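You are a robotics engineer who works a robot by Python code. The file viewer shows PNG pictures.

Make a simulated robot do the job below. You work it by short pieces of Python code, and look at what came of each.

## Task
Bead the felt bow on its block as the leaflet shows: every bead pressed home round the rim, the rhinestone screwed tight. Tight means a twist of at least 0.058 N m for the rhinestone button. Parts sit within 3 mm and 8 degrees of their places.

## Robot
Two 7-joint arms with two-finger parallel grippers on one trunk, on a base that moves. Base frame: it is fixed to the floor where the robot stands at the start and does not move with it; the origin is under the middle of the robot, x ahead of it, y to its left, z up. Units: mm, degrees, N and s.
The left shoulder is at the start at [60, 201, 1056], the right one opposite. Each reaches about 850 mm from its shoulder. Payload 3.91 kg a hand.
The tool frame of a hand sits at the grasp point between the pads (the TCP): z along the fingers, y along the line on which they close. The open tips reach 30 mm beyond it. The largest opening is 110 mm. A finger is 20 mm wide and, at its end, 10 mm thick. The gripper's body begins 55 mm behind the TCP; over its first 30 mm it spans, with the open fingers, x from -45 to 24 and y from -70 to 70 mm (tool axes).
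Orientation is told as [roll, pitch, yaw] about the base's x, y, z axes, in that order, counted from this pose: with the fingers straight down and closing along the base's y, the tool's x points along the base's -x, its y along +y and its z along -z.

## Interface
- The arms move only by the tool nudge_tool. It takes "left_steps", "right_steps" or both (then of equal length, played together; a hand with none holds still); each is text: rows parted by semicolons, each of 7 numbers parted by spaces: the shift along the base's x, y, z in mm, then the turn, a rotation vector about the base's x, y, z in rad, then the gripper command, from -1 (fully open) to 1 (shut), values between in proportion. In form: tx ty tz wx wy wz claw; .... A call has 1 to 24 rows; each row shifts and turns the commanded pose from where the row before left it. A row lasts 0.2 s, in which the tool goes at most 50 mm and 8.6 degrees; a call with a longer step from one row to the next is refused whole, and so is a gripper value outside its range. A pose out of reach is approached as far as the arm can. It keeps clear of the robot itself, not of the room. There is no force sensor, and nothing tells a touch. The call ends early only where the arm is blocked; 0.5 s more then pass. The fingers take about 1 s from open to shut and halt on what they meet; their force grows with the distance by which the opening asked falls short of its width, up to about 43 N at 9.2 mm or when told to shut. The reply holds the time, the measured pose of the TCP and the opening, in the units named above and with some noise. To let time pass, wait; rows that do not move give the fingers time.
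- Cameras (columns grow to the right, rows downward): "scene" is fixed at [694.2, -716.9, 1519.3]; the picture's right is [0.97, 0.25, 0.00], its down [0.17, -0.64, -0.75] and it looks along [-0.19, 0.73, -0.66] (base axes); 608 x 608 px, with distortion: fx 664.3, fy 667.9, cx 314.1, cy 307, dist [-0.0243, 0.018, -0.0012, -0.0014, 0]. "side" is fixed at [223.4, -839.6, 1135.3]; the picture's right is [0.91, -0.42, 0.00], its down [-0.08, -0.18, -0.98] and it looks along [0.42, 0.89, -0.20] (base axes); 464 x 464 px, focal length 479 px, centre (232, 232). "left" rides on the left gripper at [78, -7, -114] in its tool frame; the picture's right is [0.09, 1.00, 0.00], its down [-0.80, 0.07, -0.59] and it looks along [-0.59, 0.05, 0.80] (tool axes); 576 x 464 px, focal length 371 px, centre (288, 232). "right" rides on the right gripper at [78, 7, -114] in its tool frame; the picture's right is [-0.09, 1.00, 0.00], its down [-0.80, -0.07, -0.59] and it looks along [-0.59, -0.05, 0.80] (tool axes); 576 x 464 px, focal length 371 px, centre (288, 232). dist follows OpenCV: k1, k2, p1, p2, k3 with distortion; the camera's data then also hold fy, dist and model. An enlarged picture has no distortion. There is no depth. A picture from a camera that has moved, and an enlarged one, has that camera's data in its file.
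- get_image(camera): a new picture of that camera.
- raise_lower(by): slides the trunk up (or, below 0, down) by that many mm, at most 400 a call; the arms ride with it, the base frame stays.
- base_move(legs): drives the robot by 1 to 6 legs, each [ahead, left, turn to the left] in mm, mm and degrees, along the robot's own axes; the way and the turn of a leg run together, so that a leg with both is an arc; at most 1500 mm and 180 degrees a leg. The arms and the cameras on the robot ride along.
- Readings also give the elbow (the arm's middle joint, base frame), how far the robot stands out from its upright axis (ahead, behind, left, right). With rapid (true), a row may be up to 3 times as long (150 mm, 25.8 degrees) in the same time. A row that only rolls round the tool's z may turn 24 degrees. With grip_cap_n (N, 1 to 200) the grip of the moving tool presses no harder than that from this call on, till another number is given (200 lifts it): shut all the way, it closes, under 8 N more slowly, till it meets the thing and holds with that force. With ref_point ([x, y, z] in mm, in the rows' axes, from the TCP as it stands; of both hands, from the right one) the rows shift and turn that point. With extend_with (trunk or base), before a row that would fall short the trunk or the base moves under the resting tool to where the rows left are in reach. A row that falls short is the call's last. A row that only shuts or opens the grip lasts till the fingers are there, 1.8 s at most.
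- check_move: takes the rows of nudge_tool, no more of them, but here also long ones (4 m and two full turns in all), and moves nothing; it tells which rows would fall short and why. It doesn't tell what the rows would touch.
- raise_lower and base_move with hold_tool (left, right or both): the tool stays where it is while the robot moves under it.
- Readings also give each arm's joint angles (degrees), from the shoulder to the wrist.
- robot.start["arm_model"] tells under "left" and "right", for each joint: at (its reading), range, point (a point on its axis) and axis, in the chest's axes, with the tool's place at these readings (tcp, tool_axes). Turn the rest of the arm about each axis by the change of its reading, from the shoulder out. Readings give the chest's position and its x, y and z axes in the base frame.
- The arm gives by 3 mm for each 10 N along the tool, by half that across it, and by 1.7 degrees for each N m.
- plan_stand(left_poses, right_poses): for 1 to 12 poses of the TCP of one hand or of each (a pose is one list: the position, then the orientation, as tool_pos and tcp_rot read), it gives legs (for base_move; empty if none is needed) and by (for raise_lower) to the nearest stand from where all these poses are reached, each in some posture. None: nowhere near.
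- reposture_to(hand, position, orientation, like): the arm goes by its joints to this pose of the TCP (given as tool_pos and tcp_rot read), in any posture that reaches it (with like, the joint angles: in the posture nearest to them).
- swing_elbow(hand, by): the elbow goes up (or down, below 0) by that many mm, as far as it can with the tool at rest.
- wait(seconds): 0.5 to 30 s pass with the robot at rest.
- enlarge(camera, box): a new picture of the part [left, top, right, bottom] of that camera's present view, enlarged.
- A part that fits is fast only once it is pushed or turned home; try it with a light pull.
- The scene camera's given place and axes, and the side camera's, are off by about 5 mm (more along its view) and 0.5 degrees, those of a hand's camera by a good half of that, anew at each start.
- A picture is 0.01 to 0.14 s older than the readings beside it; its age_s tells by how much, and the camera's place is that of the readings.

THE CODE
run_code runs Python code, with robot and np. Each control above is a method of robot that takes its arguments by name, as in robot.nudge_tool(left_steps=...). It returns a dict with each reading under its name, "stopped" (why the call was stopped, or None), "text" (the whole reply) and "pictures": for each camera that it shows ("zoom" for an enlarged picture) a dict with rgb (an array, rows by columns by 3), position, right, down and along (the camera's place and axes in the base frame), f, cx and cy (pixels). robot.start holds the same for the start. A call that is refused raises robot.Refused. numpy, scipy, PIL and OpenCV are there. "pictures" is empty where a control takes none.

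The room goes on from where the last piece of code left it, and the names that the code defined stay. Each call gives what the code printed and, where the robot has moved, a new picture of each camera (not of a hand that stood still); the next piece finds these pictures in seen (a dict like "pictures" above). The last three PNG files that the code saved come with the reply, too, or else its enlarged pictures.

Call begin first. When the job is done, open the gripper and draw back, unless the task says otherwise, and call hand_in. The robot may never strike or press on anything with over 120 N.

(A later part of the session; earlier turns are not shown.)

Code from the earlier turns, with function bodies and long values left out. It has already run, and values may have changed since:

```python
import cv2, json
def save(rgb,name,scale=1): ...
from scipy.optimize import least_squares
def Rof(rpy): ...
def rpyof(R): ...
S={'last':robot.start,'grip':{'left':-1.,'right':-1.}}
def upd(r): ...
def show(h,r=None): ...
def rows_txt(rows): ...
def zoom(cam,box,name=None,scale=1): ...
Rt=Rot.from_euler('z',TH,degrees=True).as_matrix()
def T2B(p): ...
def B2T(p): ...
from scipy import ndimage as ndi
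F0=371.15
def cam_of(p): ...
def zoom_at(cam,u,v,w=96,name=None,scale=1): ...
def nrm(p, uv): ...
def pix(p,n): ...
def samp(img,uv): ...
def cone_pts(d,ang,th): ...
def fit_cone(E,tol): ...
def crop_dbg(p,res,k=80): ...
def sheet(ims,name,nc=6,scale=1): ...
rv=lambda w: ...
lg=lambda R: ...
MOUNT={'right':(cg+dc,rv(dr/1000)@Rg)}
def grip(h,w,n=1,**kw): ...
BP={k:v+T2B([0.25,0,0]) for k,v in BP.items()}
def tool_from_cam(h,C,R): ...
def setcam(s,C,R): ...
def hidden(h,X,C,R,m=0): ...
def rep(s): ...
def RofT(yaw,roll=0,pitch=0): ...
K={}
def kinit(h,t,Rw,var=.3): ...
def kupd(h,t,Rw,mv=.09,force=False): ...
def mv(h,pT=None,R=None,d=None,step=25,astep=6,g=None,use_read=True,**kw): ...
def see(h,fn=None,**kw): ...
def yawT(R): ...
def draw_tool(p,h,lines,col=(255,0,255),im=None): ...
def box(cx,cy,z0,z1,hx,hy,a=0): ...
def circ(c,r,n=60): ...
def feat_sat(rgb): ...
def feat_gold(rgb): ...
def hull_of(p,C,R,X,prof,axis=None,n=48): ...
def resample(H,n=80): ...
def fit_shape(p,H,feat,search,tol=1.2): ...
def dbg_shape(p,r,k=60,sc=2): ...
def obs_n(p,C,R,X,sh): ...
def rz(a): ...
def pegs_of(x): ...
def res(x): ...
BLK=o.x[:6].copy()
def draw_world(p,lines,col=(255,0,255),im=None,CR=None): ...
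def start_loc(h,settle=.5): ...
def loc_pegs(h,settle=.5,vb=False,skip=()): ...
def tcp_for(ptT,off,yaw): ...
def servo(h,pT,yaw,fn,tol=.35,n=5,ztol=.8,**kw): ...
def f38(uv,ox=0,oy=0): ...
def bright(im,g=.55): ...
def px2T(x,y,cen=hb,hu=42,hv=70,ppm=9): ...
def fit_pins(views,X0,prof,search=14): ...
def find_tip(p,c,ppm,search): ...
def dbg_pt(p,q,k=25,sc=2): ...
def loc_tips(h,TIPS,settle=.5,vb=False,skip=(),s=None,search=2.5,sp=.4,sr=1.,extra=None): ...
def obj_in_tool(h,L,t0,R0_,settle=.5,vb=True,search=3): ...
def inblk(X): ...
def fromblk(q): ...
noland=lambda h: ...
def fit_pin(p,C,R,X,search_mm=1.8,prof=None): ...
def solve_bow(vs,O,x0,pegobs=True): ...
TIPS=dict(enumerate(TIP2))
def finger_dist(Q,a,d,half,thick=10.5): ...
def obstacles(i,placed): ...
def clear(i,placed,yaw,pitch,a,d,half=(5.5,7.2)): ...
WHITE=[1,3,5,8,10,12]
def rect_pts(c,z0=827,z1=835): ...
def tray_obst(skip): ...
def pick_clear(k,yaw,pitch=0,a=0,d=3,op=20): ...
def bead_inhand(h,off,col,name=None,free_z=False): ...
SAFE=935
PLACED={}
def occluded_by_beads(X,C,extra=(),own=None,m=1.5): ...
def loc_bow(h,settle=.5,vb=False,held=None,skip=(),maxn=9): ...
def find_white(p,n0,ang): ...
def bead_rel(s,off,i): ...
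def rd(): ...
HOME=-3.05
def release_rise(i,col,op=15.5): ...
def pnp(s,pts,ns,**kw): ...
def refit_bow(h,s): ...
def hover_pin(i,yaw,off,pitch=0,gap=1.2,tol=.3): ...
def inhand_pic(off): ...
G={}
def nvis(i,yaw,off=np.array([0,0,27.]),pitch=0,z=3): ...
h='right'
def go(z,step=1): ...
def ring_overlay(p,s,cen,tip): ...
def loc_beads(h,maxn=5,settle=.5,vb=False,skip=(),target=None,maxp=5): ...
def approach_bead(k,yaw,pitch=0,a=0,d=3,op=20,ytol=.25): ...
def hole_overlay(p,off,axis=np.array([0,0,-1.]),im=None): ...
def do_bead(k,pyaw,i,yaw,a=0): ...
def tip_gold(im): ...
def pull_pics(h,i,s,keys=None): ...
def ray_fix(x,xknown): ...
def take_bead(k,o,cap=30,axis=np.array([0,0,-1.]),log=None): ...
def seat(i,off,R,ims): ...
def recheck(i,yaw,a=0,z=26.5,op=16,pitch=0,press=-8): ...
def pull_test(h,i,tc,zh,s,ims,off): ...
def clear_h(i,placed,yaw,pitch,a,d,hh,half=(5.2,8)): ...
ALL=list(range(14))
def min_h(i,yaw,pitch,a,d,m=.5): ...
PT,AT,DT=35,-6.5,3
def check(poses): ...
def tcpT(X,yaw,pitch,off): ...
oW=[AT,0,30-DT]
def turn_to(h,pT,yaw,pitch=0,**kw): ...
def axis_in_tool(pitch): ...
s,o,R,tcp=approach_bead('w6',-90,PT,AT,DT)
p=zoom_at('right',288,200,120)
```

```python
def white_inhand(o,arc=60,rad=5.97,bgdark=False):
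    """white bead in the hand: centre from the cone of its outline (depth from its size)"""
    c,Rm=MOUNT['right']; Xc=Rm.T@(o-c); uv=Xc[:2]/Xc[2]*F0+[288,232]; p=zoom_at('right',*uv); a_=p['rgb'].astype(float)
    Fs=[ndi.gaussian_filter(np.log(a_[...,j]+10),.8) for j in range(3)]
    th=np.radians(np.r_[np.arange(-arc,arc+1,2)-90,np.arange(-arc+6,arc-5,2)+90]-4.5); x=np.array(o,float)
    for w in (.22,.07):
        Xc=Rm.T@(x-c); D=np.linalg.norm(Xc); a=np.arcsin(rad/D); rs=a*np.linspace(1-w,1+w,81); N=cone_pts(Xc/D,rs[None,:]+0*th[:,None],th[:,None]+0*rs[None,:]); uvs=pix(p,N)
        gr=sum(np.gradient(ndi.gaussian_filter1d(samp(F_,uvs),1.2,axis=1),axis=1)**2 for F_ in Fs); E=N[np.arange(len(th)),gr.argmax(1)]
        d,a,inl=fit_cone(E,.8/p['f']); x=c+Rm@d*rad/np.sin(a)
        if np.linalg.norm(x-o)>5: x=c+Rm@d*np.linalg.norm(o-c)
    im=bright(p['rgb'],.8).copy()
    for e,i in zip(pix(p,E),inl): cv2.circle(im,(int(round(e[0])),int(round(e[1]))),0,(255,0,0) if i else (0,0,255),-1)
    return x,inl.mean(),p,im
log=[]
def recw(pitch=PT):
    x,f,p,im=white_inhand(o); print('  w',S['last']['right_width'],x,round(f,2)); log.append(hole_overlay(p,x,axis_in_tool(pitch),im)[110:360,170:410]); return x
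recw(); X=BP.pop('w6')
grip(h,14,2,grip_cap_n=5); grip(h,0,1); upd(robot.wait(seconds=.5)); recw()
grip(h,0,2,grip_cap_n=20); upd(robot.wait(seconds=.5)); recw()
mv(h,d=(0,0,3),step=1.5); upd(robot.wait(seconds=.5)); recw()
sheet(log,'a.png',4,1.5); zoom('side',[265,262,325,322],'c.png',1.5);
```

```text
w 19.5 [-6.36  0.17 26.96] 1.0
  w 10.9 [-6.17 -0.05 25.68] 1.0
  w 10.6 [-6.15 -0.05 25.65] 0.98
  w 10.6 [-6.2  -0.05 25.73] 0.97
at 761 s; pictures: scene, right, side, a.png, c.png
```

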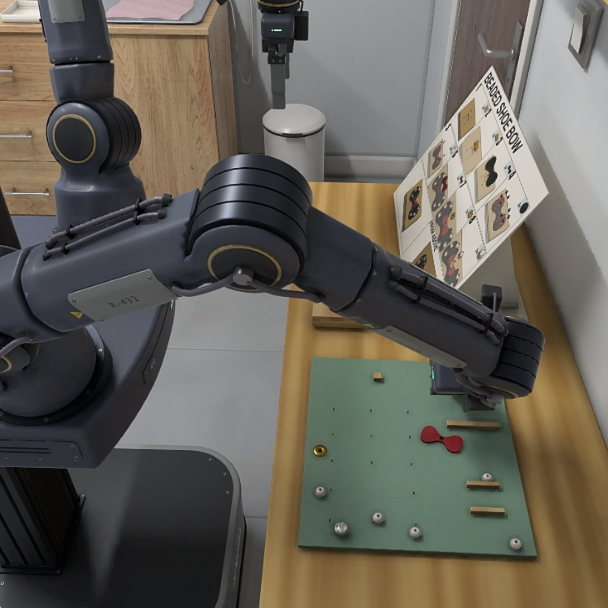

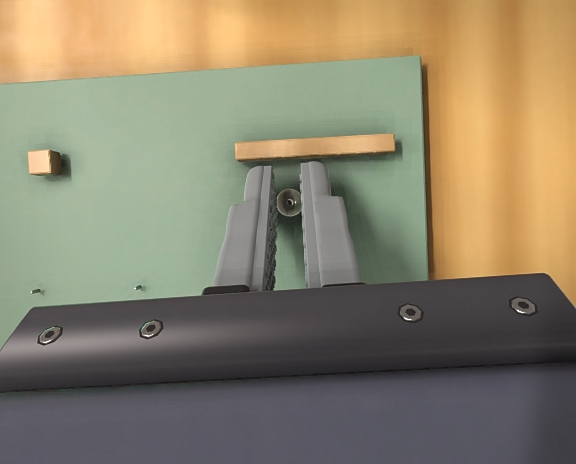

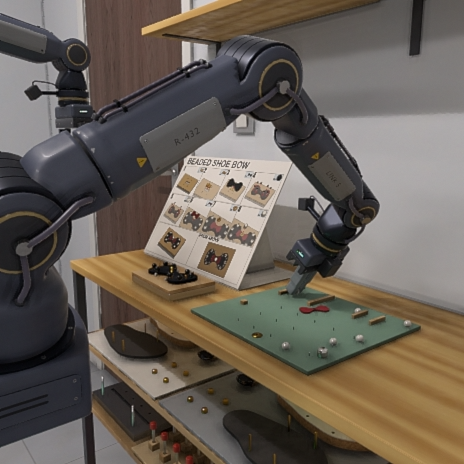

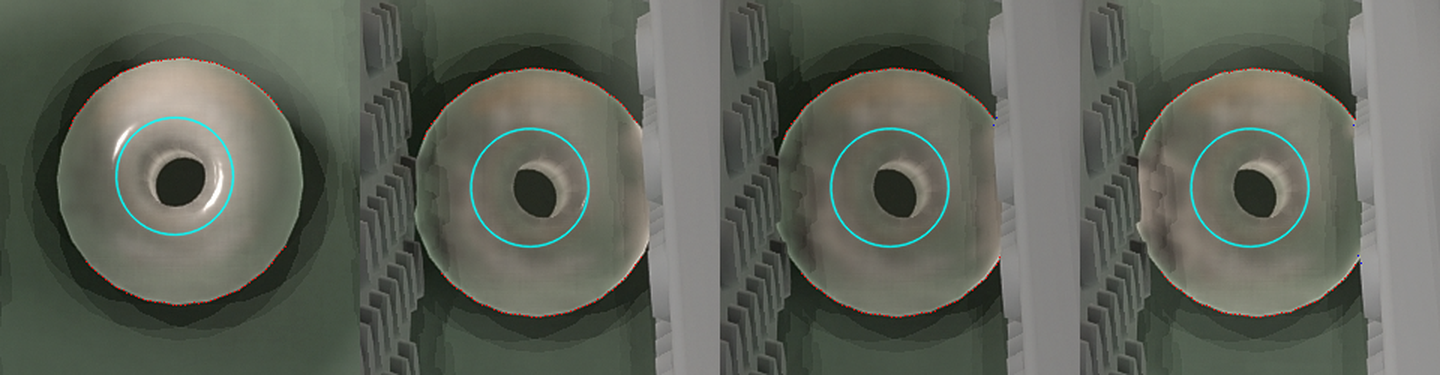

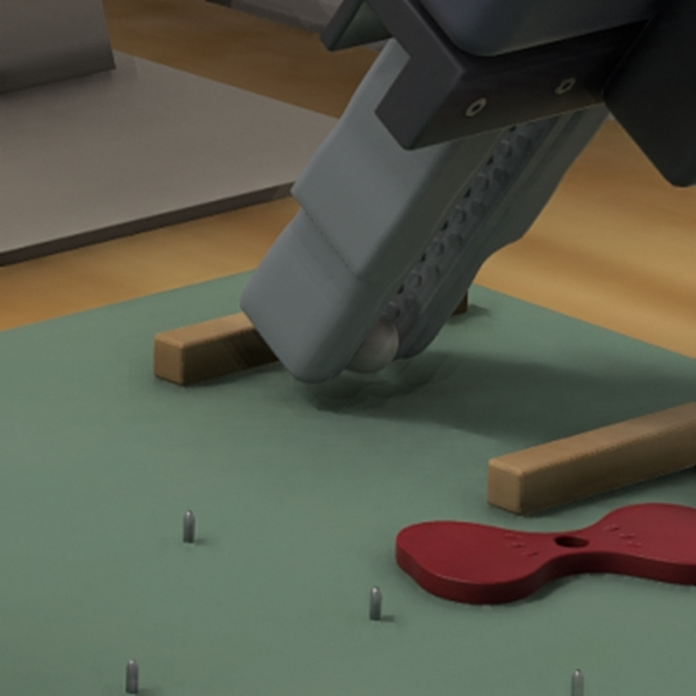

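```python
def loc_bow(h,settle=.5,vb=False,held=None,skip=(),maxn=9):
    s=start_loc(h,settle); C,R=s['prior']; t,Rw=tool_from_cam(h,C,R); ex=[] if held is None else [t+Rw@held]
    pts=[];ns=[];used=[];s['dbg']=[];Z=[]
    def pic(n_,uv,mg):
        for q in Z:
            c=pix(q,n_)
            if mg<c[0]<576-mg and mg<c[1]<464-mg: return q
        Z.append(zoom_at(h,*uv)); return Z[-1]
    for i,X in TIPS.items():
        if i in skip: continue
        if i in PLACED and PLACED[i][0]=='w':
            X=PLACED[i][1]; Xc=R.T@(X-C); n_=Xc[:2]/Xc[2]; uv=n_*F0+[288,232]
            if not(22<uv[0]<554 and 22<uv[1]<255) or hidden(h,X,C,R,5.5) or occluded_by_beads(X,C,ex,i,4): continue
            p=pic(n_,uv,130); r=find_white(p,n_,6/np.linalg.norm(Xc))
            if r and r['frac']>.55: pts.append(X);ns.append(r['n']);used.append('w%d'%i); s['dbg'].append(cv2.resize(crop_dbg(p,r,110),(122,122)))
            continue
        Xc=R.T@(X-C); n_=Xc[:2]/Xc[2]; uv=n_*F0+[288,232]
        if not(12<uv[0]<564 and 12<uv[1]<268) or hidden(h,X-[0,0,1],C,R,2.5) or occluded_by_beads(X-[0,0,1],C,ex,i,2.5): continue
        if i in PLACED:
            if (C-X)[2]/np.linalg.norm(C-X)<np.cos(np.radians(21)): continue
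            X=X-[0,0,.3]; Xc=R.T@(X-C); n_=Xc[:2]/Xc[2]; p=pic(n_,uv,75); r=tip_in_hole(p,n_,p['f']/Xc[2]); s['dbg'].append(dbg_pt(p,r[0],30,2))
            if r[1]>.45: pts.append(X);ns.append(nrm(p,r[0]));used.append('k%d'%i)
            continue
        p=pic(n_,uv,75); r=fit_pin(p,C,R,X); s['dbg'].append(dbg_shape(p,r,60,1))
        if r['frac']>.65 and r['score']>.45: pts.append(X);ns.append(r['n']);used.append(i)
    s['err']=9
    if pts:
        x,e=pnp(s,pts,ns,sig=.07,sp=.5); s['err']=np.abs(e).max()
        if vb or s['err']>.45: print('  pnp',used,x,'err',np.abs(e).max(1).round(2))
    s['used']=used; s['t'],s['Rw']=tool_from_cam(h,*cam_of(s)); return s
def tip_in_hole(p,n_,ppm):
    c=pix(p,n_); k=int(3.4*ppm); l,t=int(round(c[0]))-k,int(round(c[1]))-k
    a=cv2.getRectSubPix(np.ascontiguousarray(p['rgb']),(2*k+1,2*k+1),(l+k,t+k)).astype(np.float32); I=np.clip(a[...,0]-.7*a[...,2],0,None); I=np.clip(I/(np.percentile(I,98)+5),0,1)
    m=int(1.5*ppm); rr=np.hypot(*np.mgrid[-m:m+1,-m:m+1])/ppm; A=(rr<.62).astype(np.float32); B=((rr>.8)&(rr<1.45)).astype(np.float32)
    sc=cv2.filter2D(I,-1,A/A.sum()-.6*B/B.sum()); Y,X=np.mgrid[:2*k+1,:2*k+1]; s2=np.where(np.hypot(X-k,Y-k)<1.8*ppm,sc,-9); iy,ix=np.unravel_index(s2.argmax(),s2.shape)
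    w=np.clip(sc-.85*sc[iy,ix],0,None)*(np.hypot(X-ix,Y-iy)<.5*ppm)+1e-12*((X==ix)&(Y==iy))
    return np.array([(w*X).sum()/w.sum()+l,(w*Y).sum()/w.sum()+t]),float(sc[iy,ix])
mv(h,d=(0,0,33),step=12); upd(robot.wait(seconds=.5)); off,f,p,im=white_inhand(np.array([-6.2,0,25.7])); print(off,f)
def best_yaw(i,y0,off,pitch):
    best=min(((min_h(i,y,pitch,off[0],30-off[2],.4),-clear_h(i,ALL,y,pitch,off[0],30-off[2],3),y) for y in np.arange(y0-15,y0+16,1.5))); return best[2],best[0]
yw,hh=best_yaw(8,-90,off,PT); print(yw,hh)
i=8; R=RofT(yw+BLK[3],0,PT); tc=lambda z: B2T(TIPS[i])+[0,0,z]-Rt.T@R@off
mv(h,d=(0,0,SAFE-B2T(K[h]['p'])[2]),step=15); turn_to(h,[*tc(0)[:2],SAFE],yw+BLK[3],PT)
hd=np.array([np.cos(np.radians(yw)),np.sin(np.radians(yw)),0])
mv(h,tc(24)+hd*22,R,step=12); s=see(h,lambda h: refit_bow(h,loc_bow(h,held=off,vb=True))); d1=s['dbg']
mv(h,tc(12),R,step=6); s=see(h,lambda h: loc_bow(h,held=off,vb=True)); print(bead_rel(s,off,i))
sheet(d1+s['dbg'],'a.png',10); zoom_at('right',288,190,144,'b.png',1.5);
```

```text
[-7.04 -0.08 26.97] 0.7068965517241379
-87.0 0.5
  pnp ['k7', 8, 'k11', 12] [ 0.22  1.15  0.58  0.44 -0.21 -0.76] err [0.48 0.13 0.17 0.07]
  bow moved [-0.18 -0.81  0.09]
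  pnp [5, 'k7', 'k11', 12, 'k13'] [ 0.09  0.8   0.38 -0.3  -0.39  0.62] err [0.03 1.02 0.17 0.06 0.17]
[-0.62 -0.43 11.6 ]
at 769 s; pictures: scene, right, side, a.png, b.png
```

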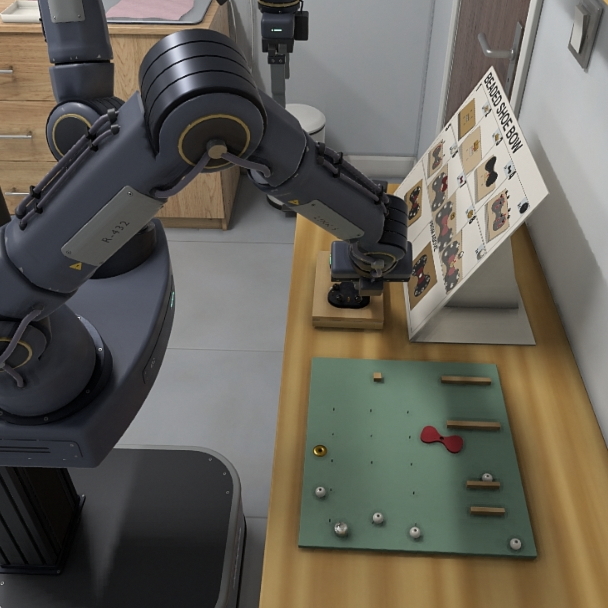

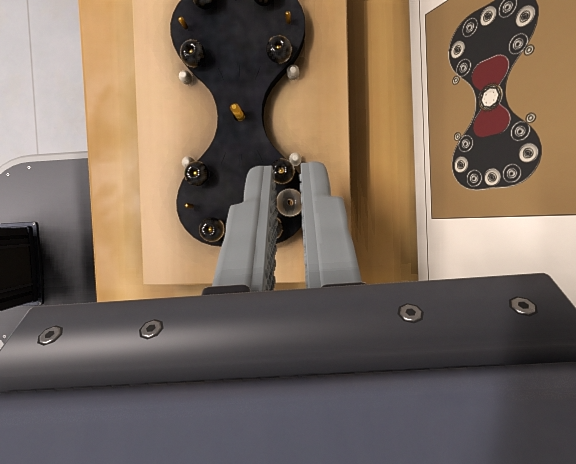

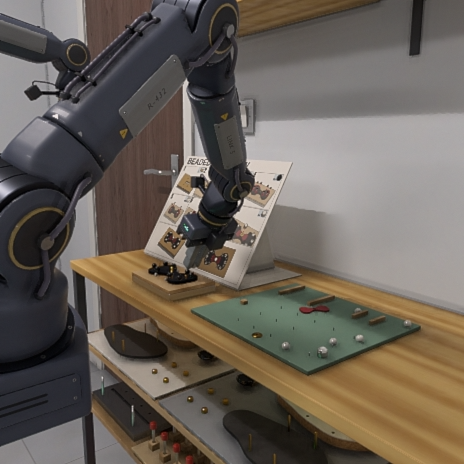

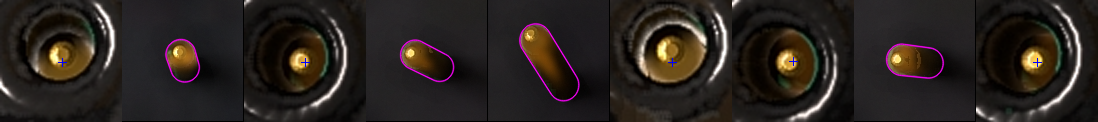

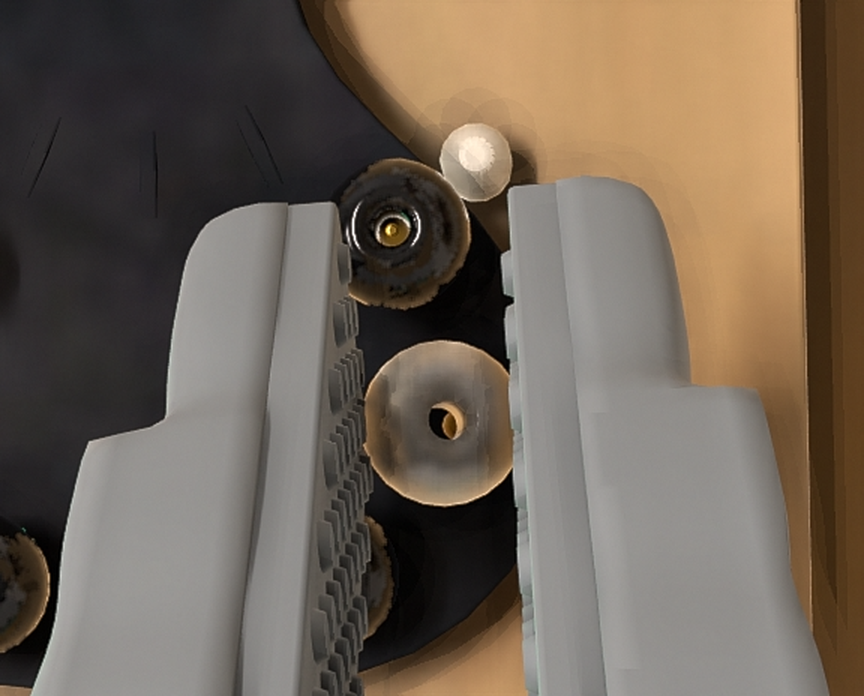

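```python
off,f,p,im=white_inhand(np.array([-6.2,0,25.7]),arc=45); print(off,f)
yw,hh=best_yaw(8,-90,off,PT); print(yw,hh); R=RofT(yw+BLK[3],0,PT); G['yaw']=yw+BLK[3]
fn=lambda h: loc_bow(h,held=off,skip=(7,))
def thru(s,i,off):
    c,Rm=MOUNT['right']; Xc=Rm.T@(off-c); uv=Xc[:2]/Xc[2]*F0+[288,232]; p=zoom_at('right',*uv)
    im=draw_world(p,[circ(B2T(TIPS[i]),.5)],CR=cam_of(s),im=bright(p['rgb'],.8).copy()); return im[112:352,168:408]
ims=[]
for z in (9,6.6):
    mv(h,tc(z),R,step=3); s=see(h,fn); print(bead_rel(s,off,i),s['used'],B2T(K[h]['p'])-tc(0)); ims.append(thru(s,i,off))
sheet(ims,'a.png',4,2.5); zoom('side',[150,245,210,305],'c.png',1.5);
```

```text
[-5.82 -0.01 25.13] 1.0
-87.0 2.75
[ 0.03 -0.37  9.28] [5, 'k11', 12, 'k13'] [-0.02 -0.16  9.08]
[-0.17  0.29  6.64] ['k11', 12, 'k13'] [-0.03  0.09  6.62]
at 771 s; pictures: scene, right, side, a.png, c.png
```

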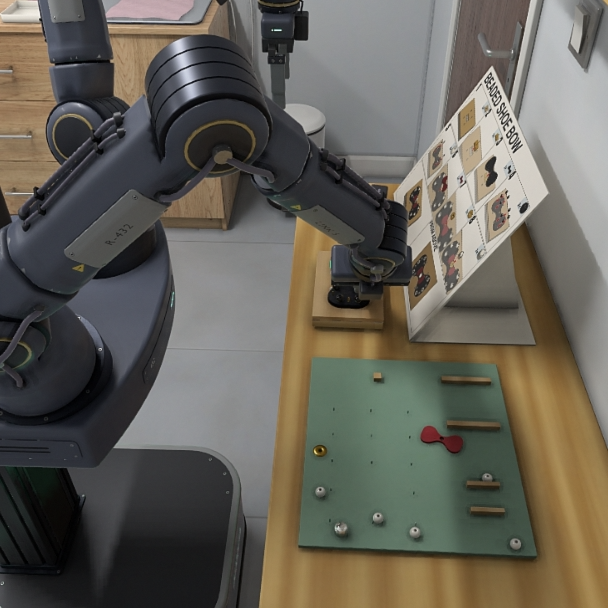

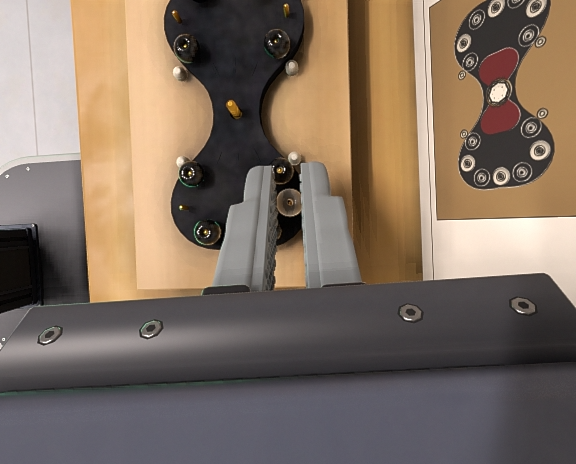

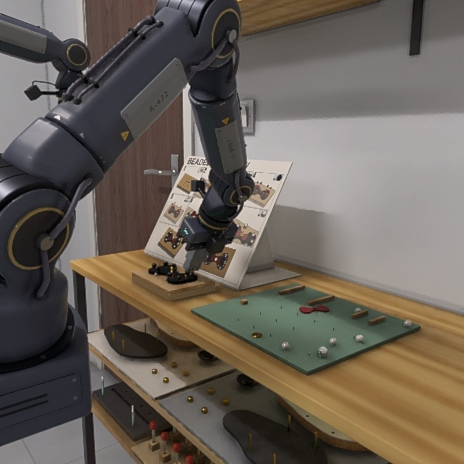

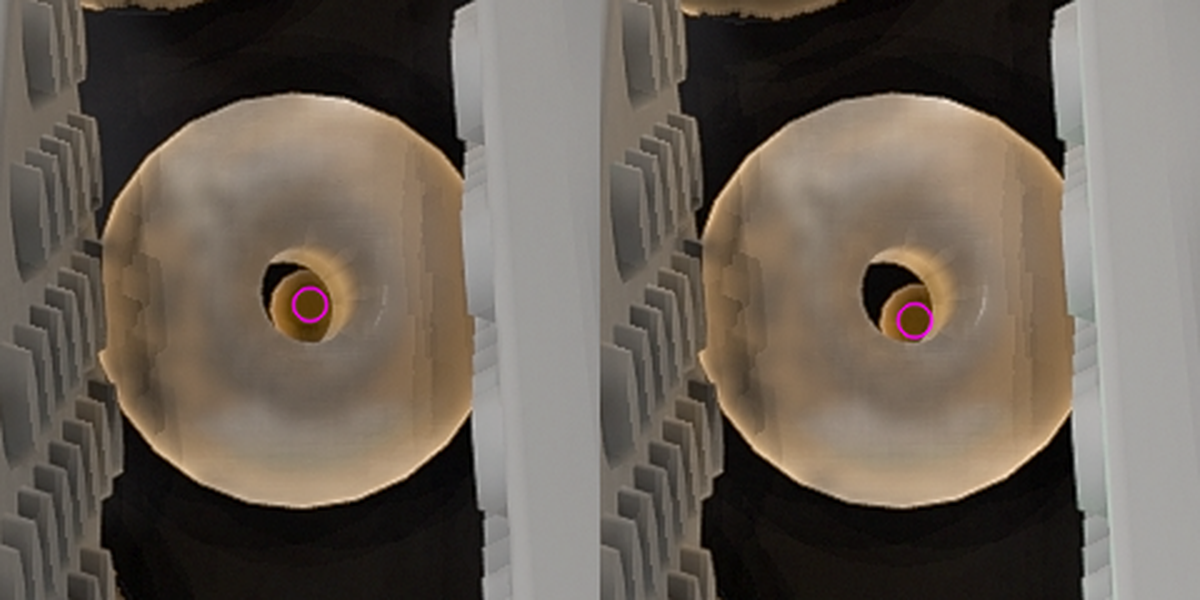

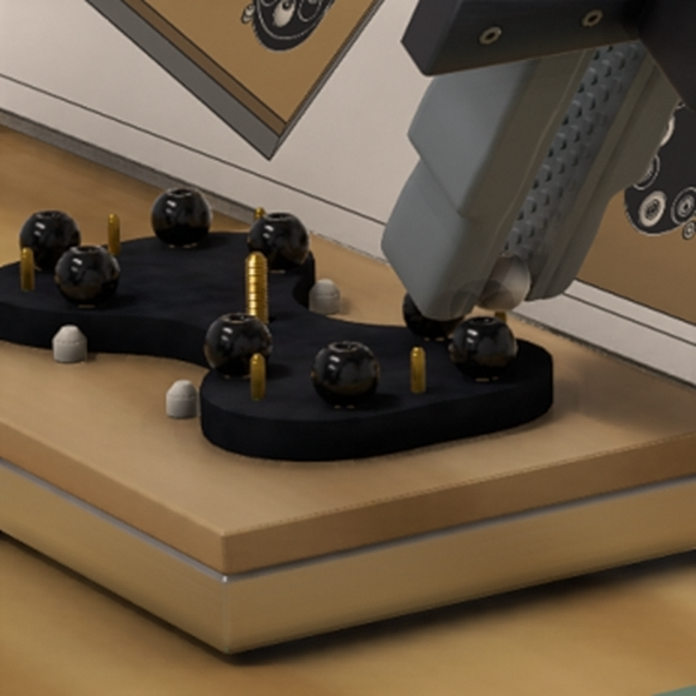

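```python
ims=[]; sh_=np.array([.55,0,0])
for z in (6.2,3,.2):
    mv(h,tc(z)+sh_,R,step=1); s=fn(h); e=bead_rel(s,off,i); print(z,e,s['used'],'read',round(rd()[2]-tc(0)[2],1)); ims.append(thru(s,i,off))
    if e[2]-z>1.2: break
else:
    grip(h,15,2); upd(robot.wait(seconds=1)); s=loc_bow(h,skip=(7,8)); ims.append(thru(s,i,off)); show(h)
sheet(ims,'a.png',4,1.5); zoom('side',[150,245,210,305],'c.png',1.5);
```

```text
6.2 [-0.13  0.26  6.67] ['k11', 12, 'k13'] read 6.0
3 [ 0.54 -0.29  4.03] ['k11', 12, 'k13'] read 3.2
0.2 [ 0.44 -0.09  1.39] ['k11', 12, 'k13'] read 0.5
right t 777.2 [569.2, 67.1, 884.2] [-0.3, 34.9, -76.1] w 14.4 stopped: None
at 777 s; pictures: scene, right, side, a.png, c.png
```

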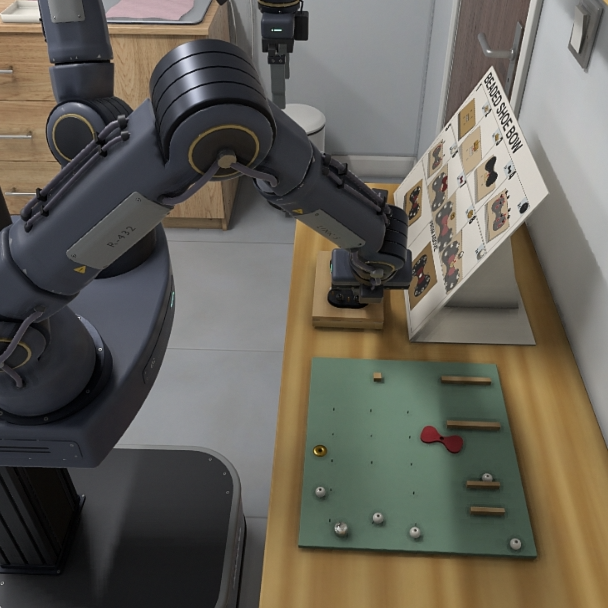

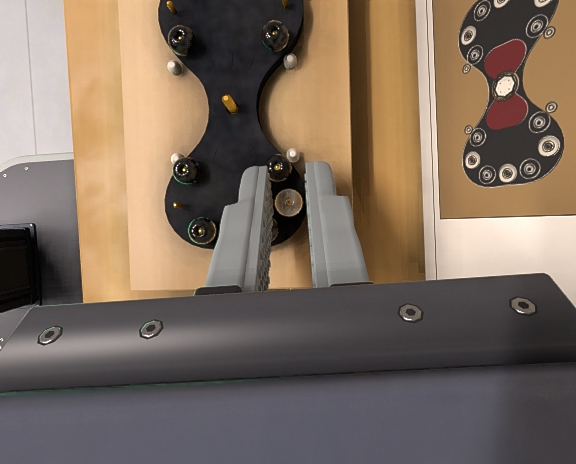

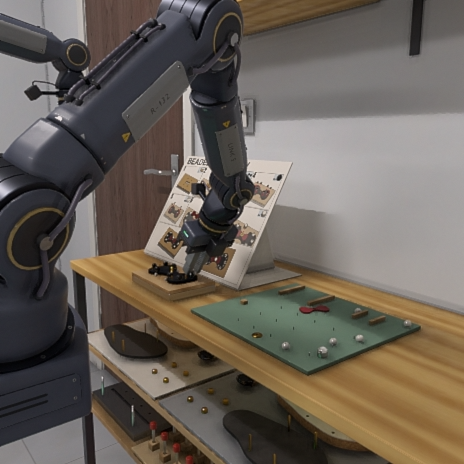

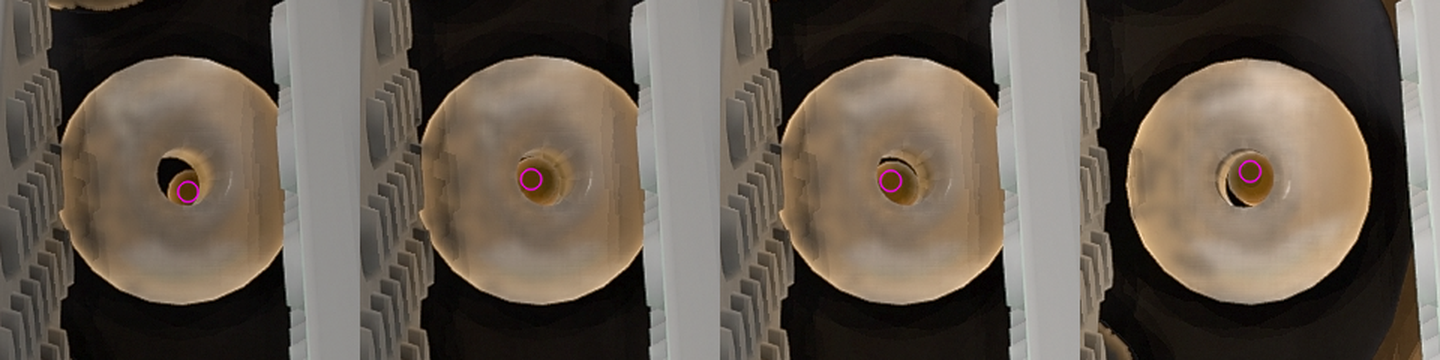

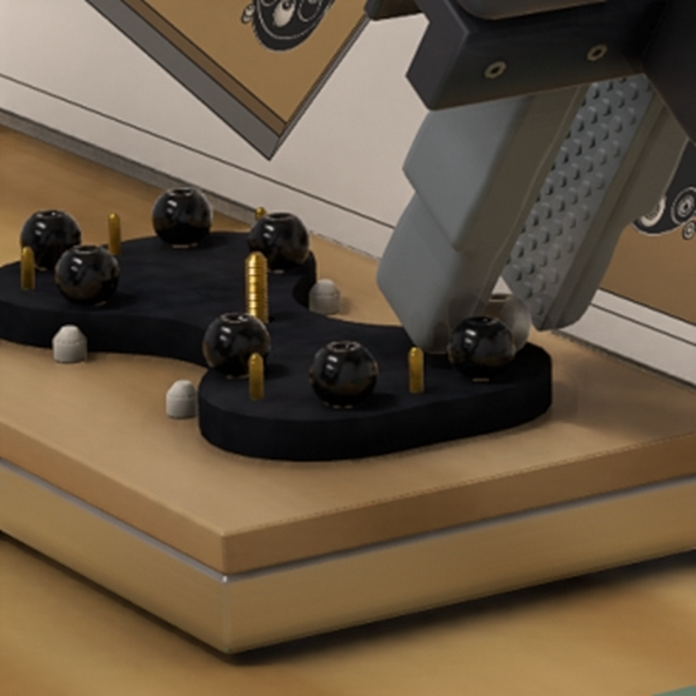

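```python
PLACED[8]=('w',TIPS[8]+[0,0,HOME])
mv(h,d=(0,0,14),step=4); mv(h,d=(0,0,30),step=12)
PRESS={8:(-13,5),1:(13,5),5:(-13,-5),12:(13,-5),3:(0,0),10:(0,0)}
def top_press(i,lagw=4.5):
    h='right'; yaw,ax=PRESS[i]; off=np.array([ax,0,35.45]); R=RofT(yaw+BLK[3]); tc=lambda z: B2T(TIPS[i])+[0,0,z]-Rt.T@R@off
    print('=== press',i)
    if B2T(K[h]['p'])[2]<920: mv(h,d=(0,0,920-B2T(K[h]['p'])[2]),step=15)
    turn_to(h,tc(30),yaw+BLK[3],0,g=1); s=see(h,lambda h: refit_bow(h,loc_bow(h,vb=True))); 
    mv(h,tc(3),R,step=6); s=see(h,loc_bow); print('  ',bead_rel(s,off,i),s['used']); ims=[zoom('side',[150,245,210,305])['rgb']]
    for z in (-2,-4.5,HOME-lagw):
        mv(h,tc(z),R,step=1); s=loc_bow(h); e=bead_rel(s,off,i); print('   z',z,e,'lag',round(e[2]-z,1),s['used'],'read',round(rd()[2]-tc(0)[2],1))
        if e[2]-z>lagw-.7: break
    if e[2]-z<lagw-.7:
        z=e[2]-lagw; mv(h,tc(z),R,step=1); s=loc_bow(h); e=bead_rel(s,off,i); print('   z',z,e,'lag',round(e[2]-z,1))
    ims.append(zoom('side',[150,245,210,305])['rgb'])
    mv(h,tc(2),R,step=2); mv(h,tc(30),R,step=12); return ims
ims=top_press(8); sheet(ims,'a.png',2,1.5)
```

```text
=== press 8
  pnp [1, 3, 'k7', 'w8', 10, 'k11', 12, 'k13'] [-0.09 -0.49  0.25 -1.36  0.06  7.93] err [0.11 0.03 0.11 0.22 0.52 0.32 0.55 0.97]
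  bow moved [ 0.16  0.21 -0.48]
  pnp [1, 3, 10, 'k11', 12, 'k13'] [ 0.35  0.69 -0.03  0.37  0.2  -1.61] err [0.07 0.04 0.16 0.68 0.23 0.97]
   [ 0.49 -0.    3.45] [1, 3, 10, 'k11', 12, 'k13']
  pnp [1, 3, 10, 'k11', 12, 'k13'] [-0.12  0.49  0.02 -0.07  0.5  -1.75] err [0.06 0.03 0.13 0.51 0.17 1.06]
   z -2 [-0.04  0.21 -2.63] lag -0.6 [1, 3, 10, 'k11', 12, 'k13'] read -2.1
  pnp [1, 3, 10, 'k11', 12, 'k13'] [-0.07  0.45 -0.1  -0.1   0.11  0.48] err [0.03 0.06 0.14 0.65 0.28 1.26]
   z -4.5 [ 0.33  0.41 -2.96] lag 1.5 [1, 3, 10, 'k11', 12, 'k13'] read -2.3
  pnp [1, 3, 10, 'k11', 12, 'k13'] [-0.17  0.43 -0.21  0.14 -0.17 -0.33] err [0.07 0.07 0.3  0.27 0.66 1.25]
   z -7.55 [ 0.48  0.44 -3.14] lag 4.4 [1, 3, 10, 'k11', 12, 'k13'] read -2.4
at 792 s; pictures: scene, right, side, a.png
```

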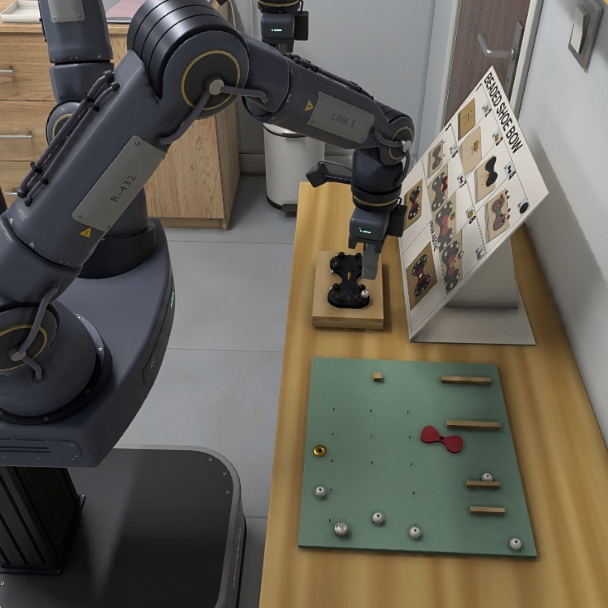

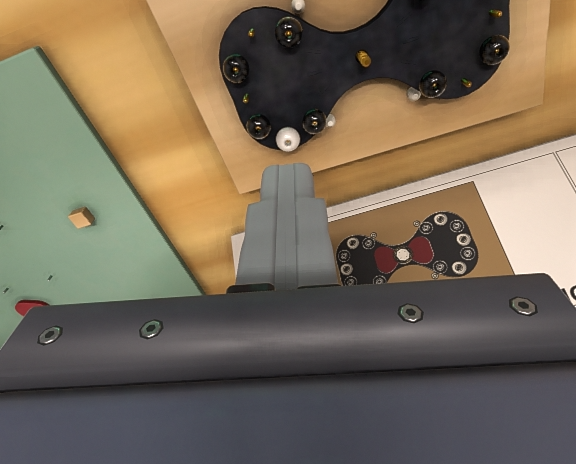

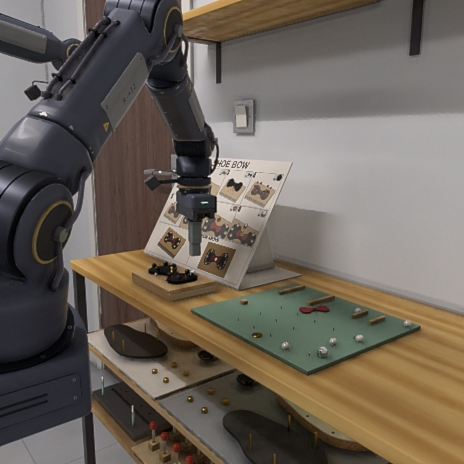

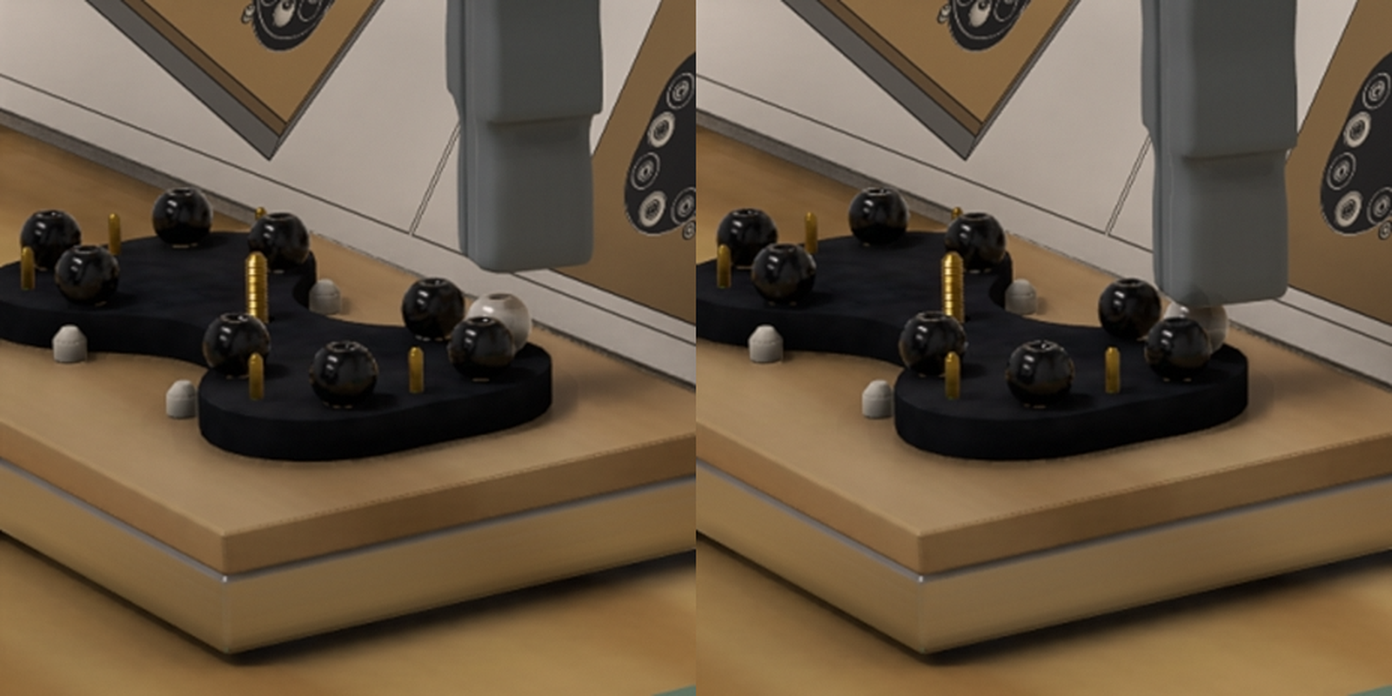

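```python
def pnp(s,pts,ns,sig=0.05,sp=.4,sr=1.):
    C0,R0_=s['prior']; pts=np.array(pts); ns=np.array(ns); s['pts'],s['ns']=pts,ns
    isk=np.array([any(j in PLACED and PLACED[j][0]=='k' and np.linalg.norm(X-TIPS[j])<.5 for j in TIPS) for X in pts]); sg=np.where(isk,.5,sig)[:,None]; s['sg']=sg
    def res(x):
        R=rv(x[3:]/1000)@R0_; Xc=(pts-C0-x[:3])@R
        return np.r_[((Xc[:,:2]/Xc[:,2:]-ns)*F0/sg).ravel(),x[:3]/sp,x[3:]/np.array([sr,sr,sr*(4 if sp>=.5 else 1)])]
    o=least_squares(res,np.zeros(6),loss='soft_l1'); x=o.x
    setcam(s,C0+x[:3],rv(x[3:]/1000)@R0_); return x,o.fun[:-6].reshape(-1,2)*sig
def refit_bow(h,s):
    if len(s['used'])<3: return s
    C0,R0_=s['prior']; pts,ns,sg=s['pts'],s['ns'],s['sg']; cen=np.mean(list(TIPS.values()),0)
    mvp=lambda X,b:(X-cen)@rz(b[2]).T+cen+[b[0],b[1],0]
    def res(x):
        R=rv(x[3:6]/1000)@R0_; Xc=(mvp(pts,x[6:])-C0-x[:3])@R
        return np.r_[((Xc[:,:2]/Xc[:,2:]-ns)*F0/sg).ravel(),x[:3]/.4,x[3:6]/1.,x[6:8]/.5,x[8]/.8]
    x=least_squares(res,np.zeros(9),loss='soft_l1').x
    for i in TIPS: TIPS[i]=mvp(TIPS[i],x[6:])
    for i in PLACED: PLACED[i]=(PLACED[i][0],mvp(PLACED[i][1],x[6:]))
    setcam(s,C0+x[:3],rv(x[3:6]/1000)@R0_); s['t'],s['Rw']=tool_from_cam(h,*cam_of(s)); print('  bow moved',x[6:]); return s
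SB=[146,248,202,304]
def white_pull(i,y0,pitch=42,a=-7.3,d=2.6):
    h='right'; off=np.array([a,0,30-d]); ys=np.arange(y0-15,y0+16,1.5); c=[clear_h(i,ALL,y,pitch,a,d,0,half=(5.2,8.2)) for y in ys]; yw=ys[np.argmax(c)]; print('=== pull',i,'yaw',yw,'clearance',round(max(c),2)); assert max(c)>.7
    R=RofT(yw+BLK[3],0,pitch); tc=lambda z: B2T(TIPS[i])+[0,0,z]-Rt.T@R@off
    if B2T(K[h]['p'])[2]<920: mv(h,d=(0,0,920-B2T(K[h]['p'])[2]),step=15)
    turn_to(h,[*tc(0)[:2],920],yw+BLK[3],pitch,g=1-2*16/110); mv(h,tc(20),R,step=10); s=see(h,lambda h: refit_bow(h,loc_bow(h)))
    for z in (6,2,HOME+.2):
        mv(h,tc(z),R,step=3); s=see(h,loc_bow); print('  ',bead_rel(s,off,i),s['used'])
    ims=[thru(s,i,off)]
    grip(h,0,1,grip_cap_n=12); upd(robot.wait(seconds=.8)); A=zoom('side',SB)['rgb']; z0=rd()[2]; ims.append(inhand_pic(off)[30:270]); w=S['last']['right_width']
    mv(h,tc(HOME+3.2),R,step=1); upd(robot.wait(seconds=.5)); B=zoom('side',SB)['rgb']; ims.append(inhand_pic(off)[30:270]); print('   width',w,'hand rose',round(rd()[2]-z0,1))
    mv(h,tc(HOME-.3),R,step=1); grip(h,15.5,2); upd(robot.wait(seconds=.5)); mv(h,d=(0,0,14),step=4); mv(h,d=(0,0,25),step=12)
    return ims,[A,B]
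ims,AB=white_pull(8,-84); sheet(ims,'a.png',3,1.5); sheet(AB,'b.png',2,1.5)
```

```text
=== pull 8 yaw -99.0 clearance 1.05
  bow moved [ 0.05 -0.24  0.17]
   [ 0.15 -0.56  5.43] [1, 3, 5, 'w8', 12]
   [-0.2  -0.38  1.73] [1, 3, 5, 'w8', 12]
   [-0.19  0.17 -2.46] [1, 5, 'w8', 12]
   width 10.5 hand rose 2.9
at 809 s; pictures: scene, right, side, a.png, b.png
```

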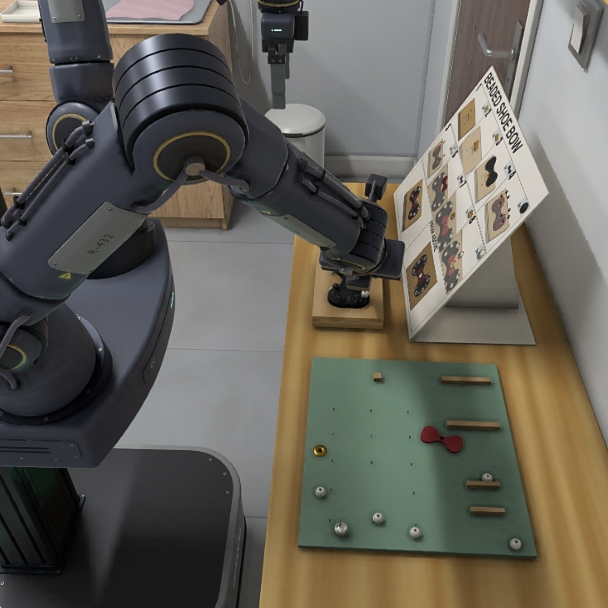

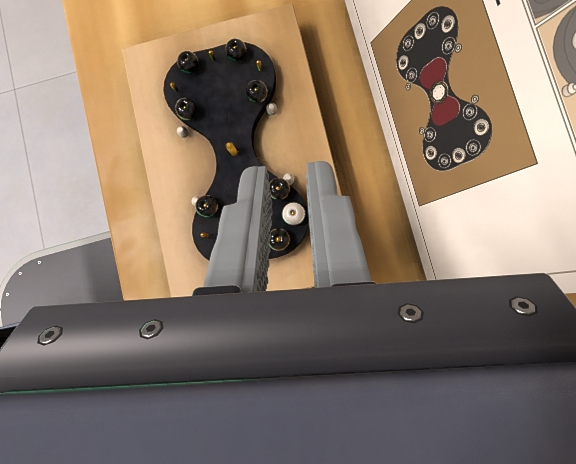

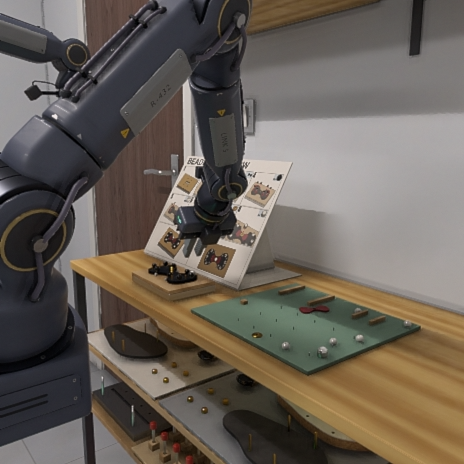

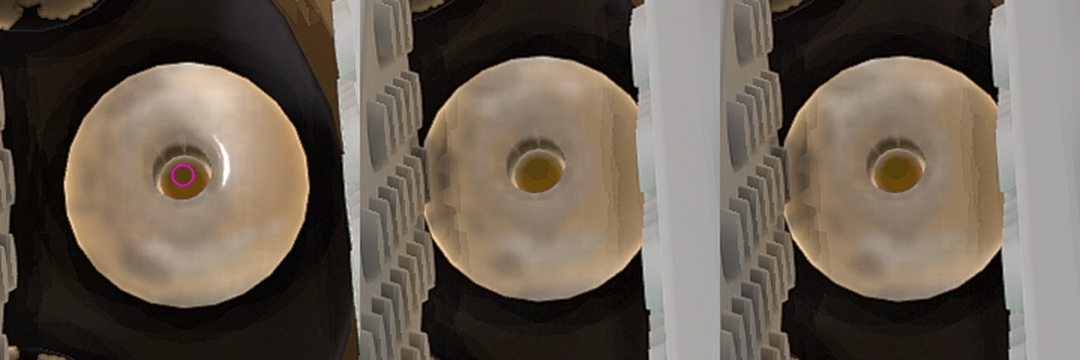

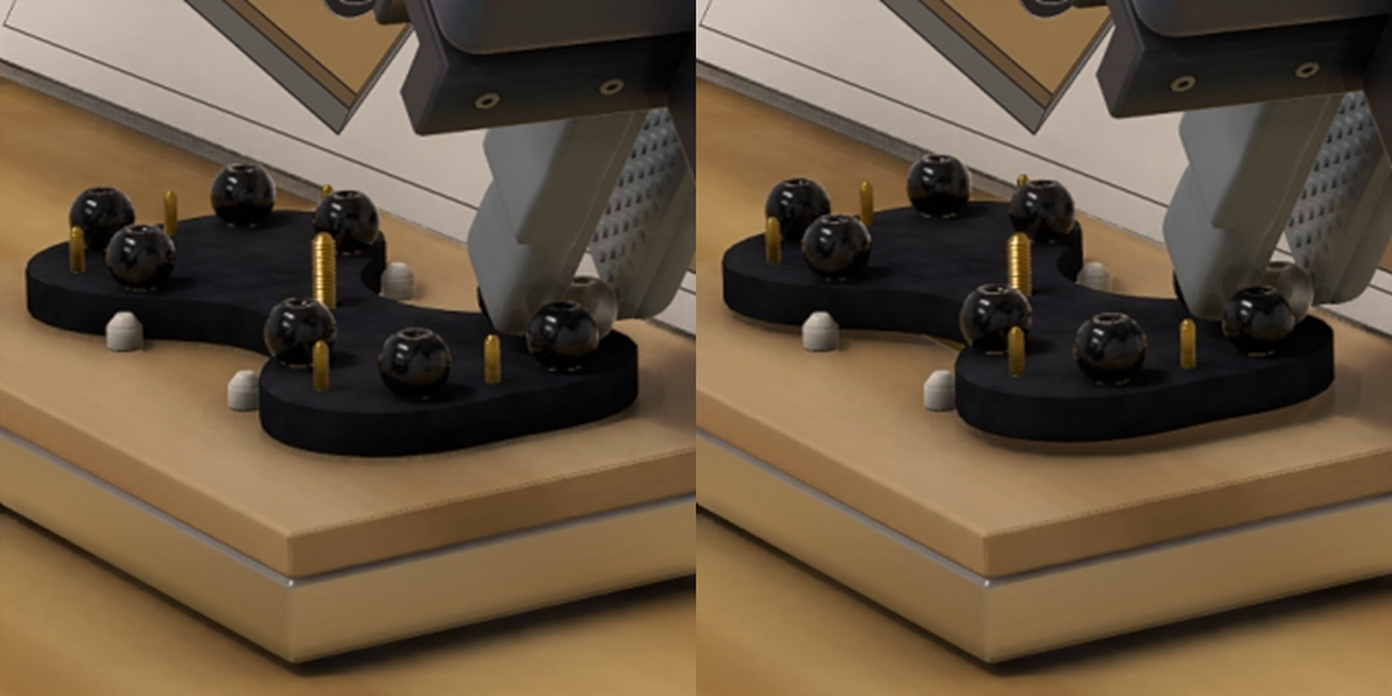

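```python
def white_fetch(k,pyaw,i,y0,pitch=PT,a=AT,d=DT):
    h='right'; print('===',k,'->',i)
    s,o,R,tcp=approach_bead(k,pyaw,pitch,a,d); x,f,p,im=white_inhand(o); print('  seen',x,round(f,2)); assert np.abs(o-[a,0,30-d]).max()<1.3,o
    BP.pop(k); grip(h,14,2,grip_cap_n=5); grip(h,0,1); upd(robot.wait(seconds=.5)); grip(h,0,2,grip_cap_n=20)
    mv(h,d=(0,0,3),step=1.5); upd(robot.wait(seconds=.5)); off,f,p,im=white_inhand(o-[0,0,.7]); w=S['last']['right_width']; print('  held',off,round(f,2),w)
    ims=[hole_overlay(p,off,axis_in_tool(pitch),im)[112:352,168:408]]; G['ims']=ims; assert 9.5<w<12 and np.linalg.norm(off-o)<3
    mv(h,d=(0,0,SAFE-B2T(K[h]['p'])[2]),step=12)
    yw,hh=best_yaw(i,y0,off,pitch); R=RofT(yw+BLK[3],0,pitch); tc=lambda z: B2T(TIPS[i])+[0,0,z]-Rt.T@R@off
    turn_to(h,[*tc(0)[:2],SAFE],yw+BLK[3],pitch); hd=np.array([np.cos(np.radians(yw)),np.sin(np.radians(yw)),0])
    mv(h,tc(24)+hd*22,R,step=12); s=see(h,lambda h: refit_bow(h,loc_bow(h,held=off,vb=True)))
    fn=lambda h: loc_bow(h,held=off)
    mv(h,tc(13),R,step=6); s=see(h,fn); x,f,p,im=white_inhand(off,arc=45); print('  held',x,round(f,2))
    if f>.85 and np.linalg.norm(x-off)<2.5: off=(off+x)/2
    yw,hh=best_yaw(i,y0,off,pitch); R=RofT(yw+BLK[3],0,pitch); G['yaw']=yw+BLK[3]; print('  yaw',yw,'h',hh)
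    for z in (9.5,7):
        mv(h,tc(z),R,step=3); s=see(h,fn); print('  ',bead_rel(s,off,i),s['used'],'cmd',B2T(K[h]['p'])-tc(0)); ims.append(thru(s,i,off))
    G.update(i=i,off=off,R=R,tc=tc,hh=hh,y0=y0); sheet(ims,'a.png',3,2); print(S['last']['right_joint angles'],S['last']['right_elbow'])
white_fetch('w4',90,12,117)
```

```text
=== w4 -> 12
w4 clearance 26.53
  (filter reset, off by [-14.84  37.08   0.2 ] )
  (filter reset, off by [-45.45 109.44   0.6 ] )
  (filter reset, off by [-78.26 180.27  -0.2 ] )
  (filter reset, off by [-73.88 173.41  45.41] )
  (filter reset, off by [-0.89  2.95  1.06] )
  (filter reset, off by [-1.71 -2.85  2.51] )
  hover err [-1.47 -2.22  1.78] ['w4', 'w3', 13]
  bead in tool [-6.15  0.1  27.26] ['w4', 13] 0.01
  seen [-5.89  0.13 26.8 ] 1.0
  held [-5.46 -0.04 26.02] 1.0 10.4
  pnp ['k7', 'w8', 'k9', 10, 'k11', 12] [ 0.57 -0.99  0.38 -0.34 -0.35  1.1 ] err [0.08 0.02 0.07 0.01 0.11 0.01]
  bow moved [-0.34  0.63 -0.08]
  held [-5.13 -0.01 25.47] 1.0
  yaw 114.0 h 2.5
   [0.06 0.28 9.64] ['k7', 'w8', 'k9', 10] cmd [0.04 0.12 9.55]
   [0.04 0.14 6.45] ['k7', 'w8', 'k9', 10] cmd [0.02 0.05 6.84]
[-59.7, 69.8, -17.0, 77.1, -28.5, 70.6, -46.9] [328.9, -39.9, 1258.6]
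at 841 s; pictures: scene, right, side, a.png
```

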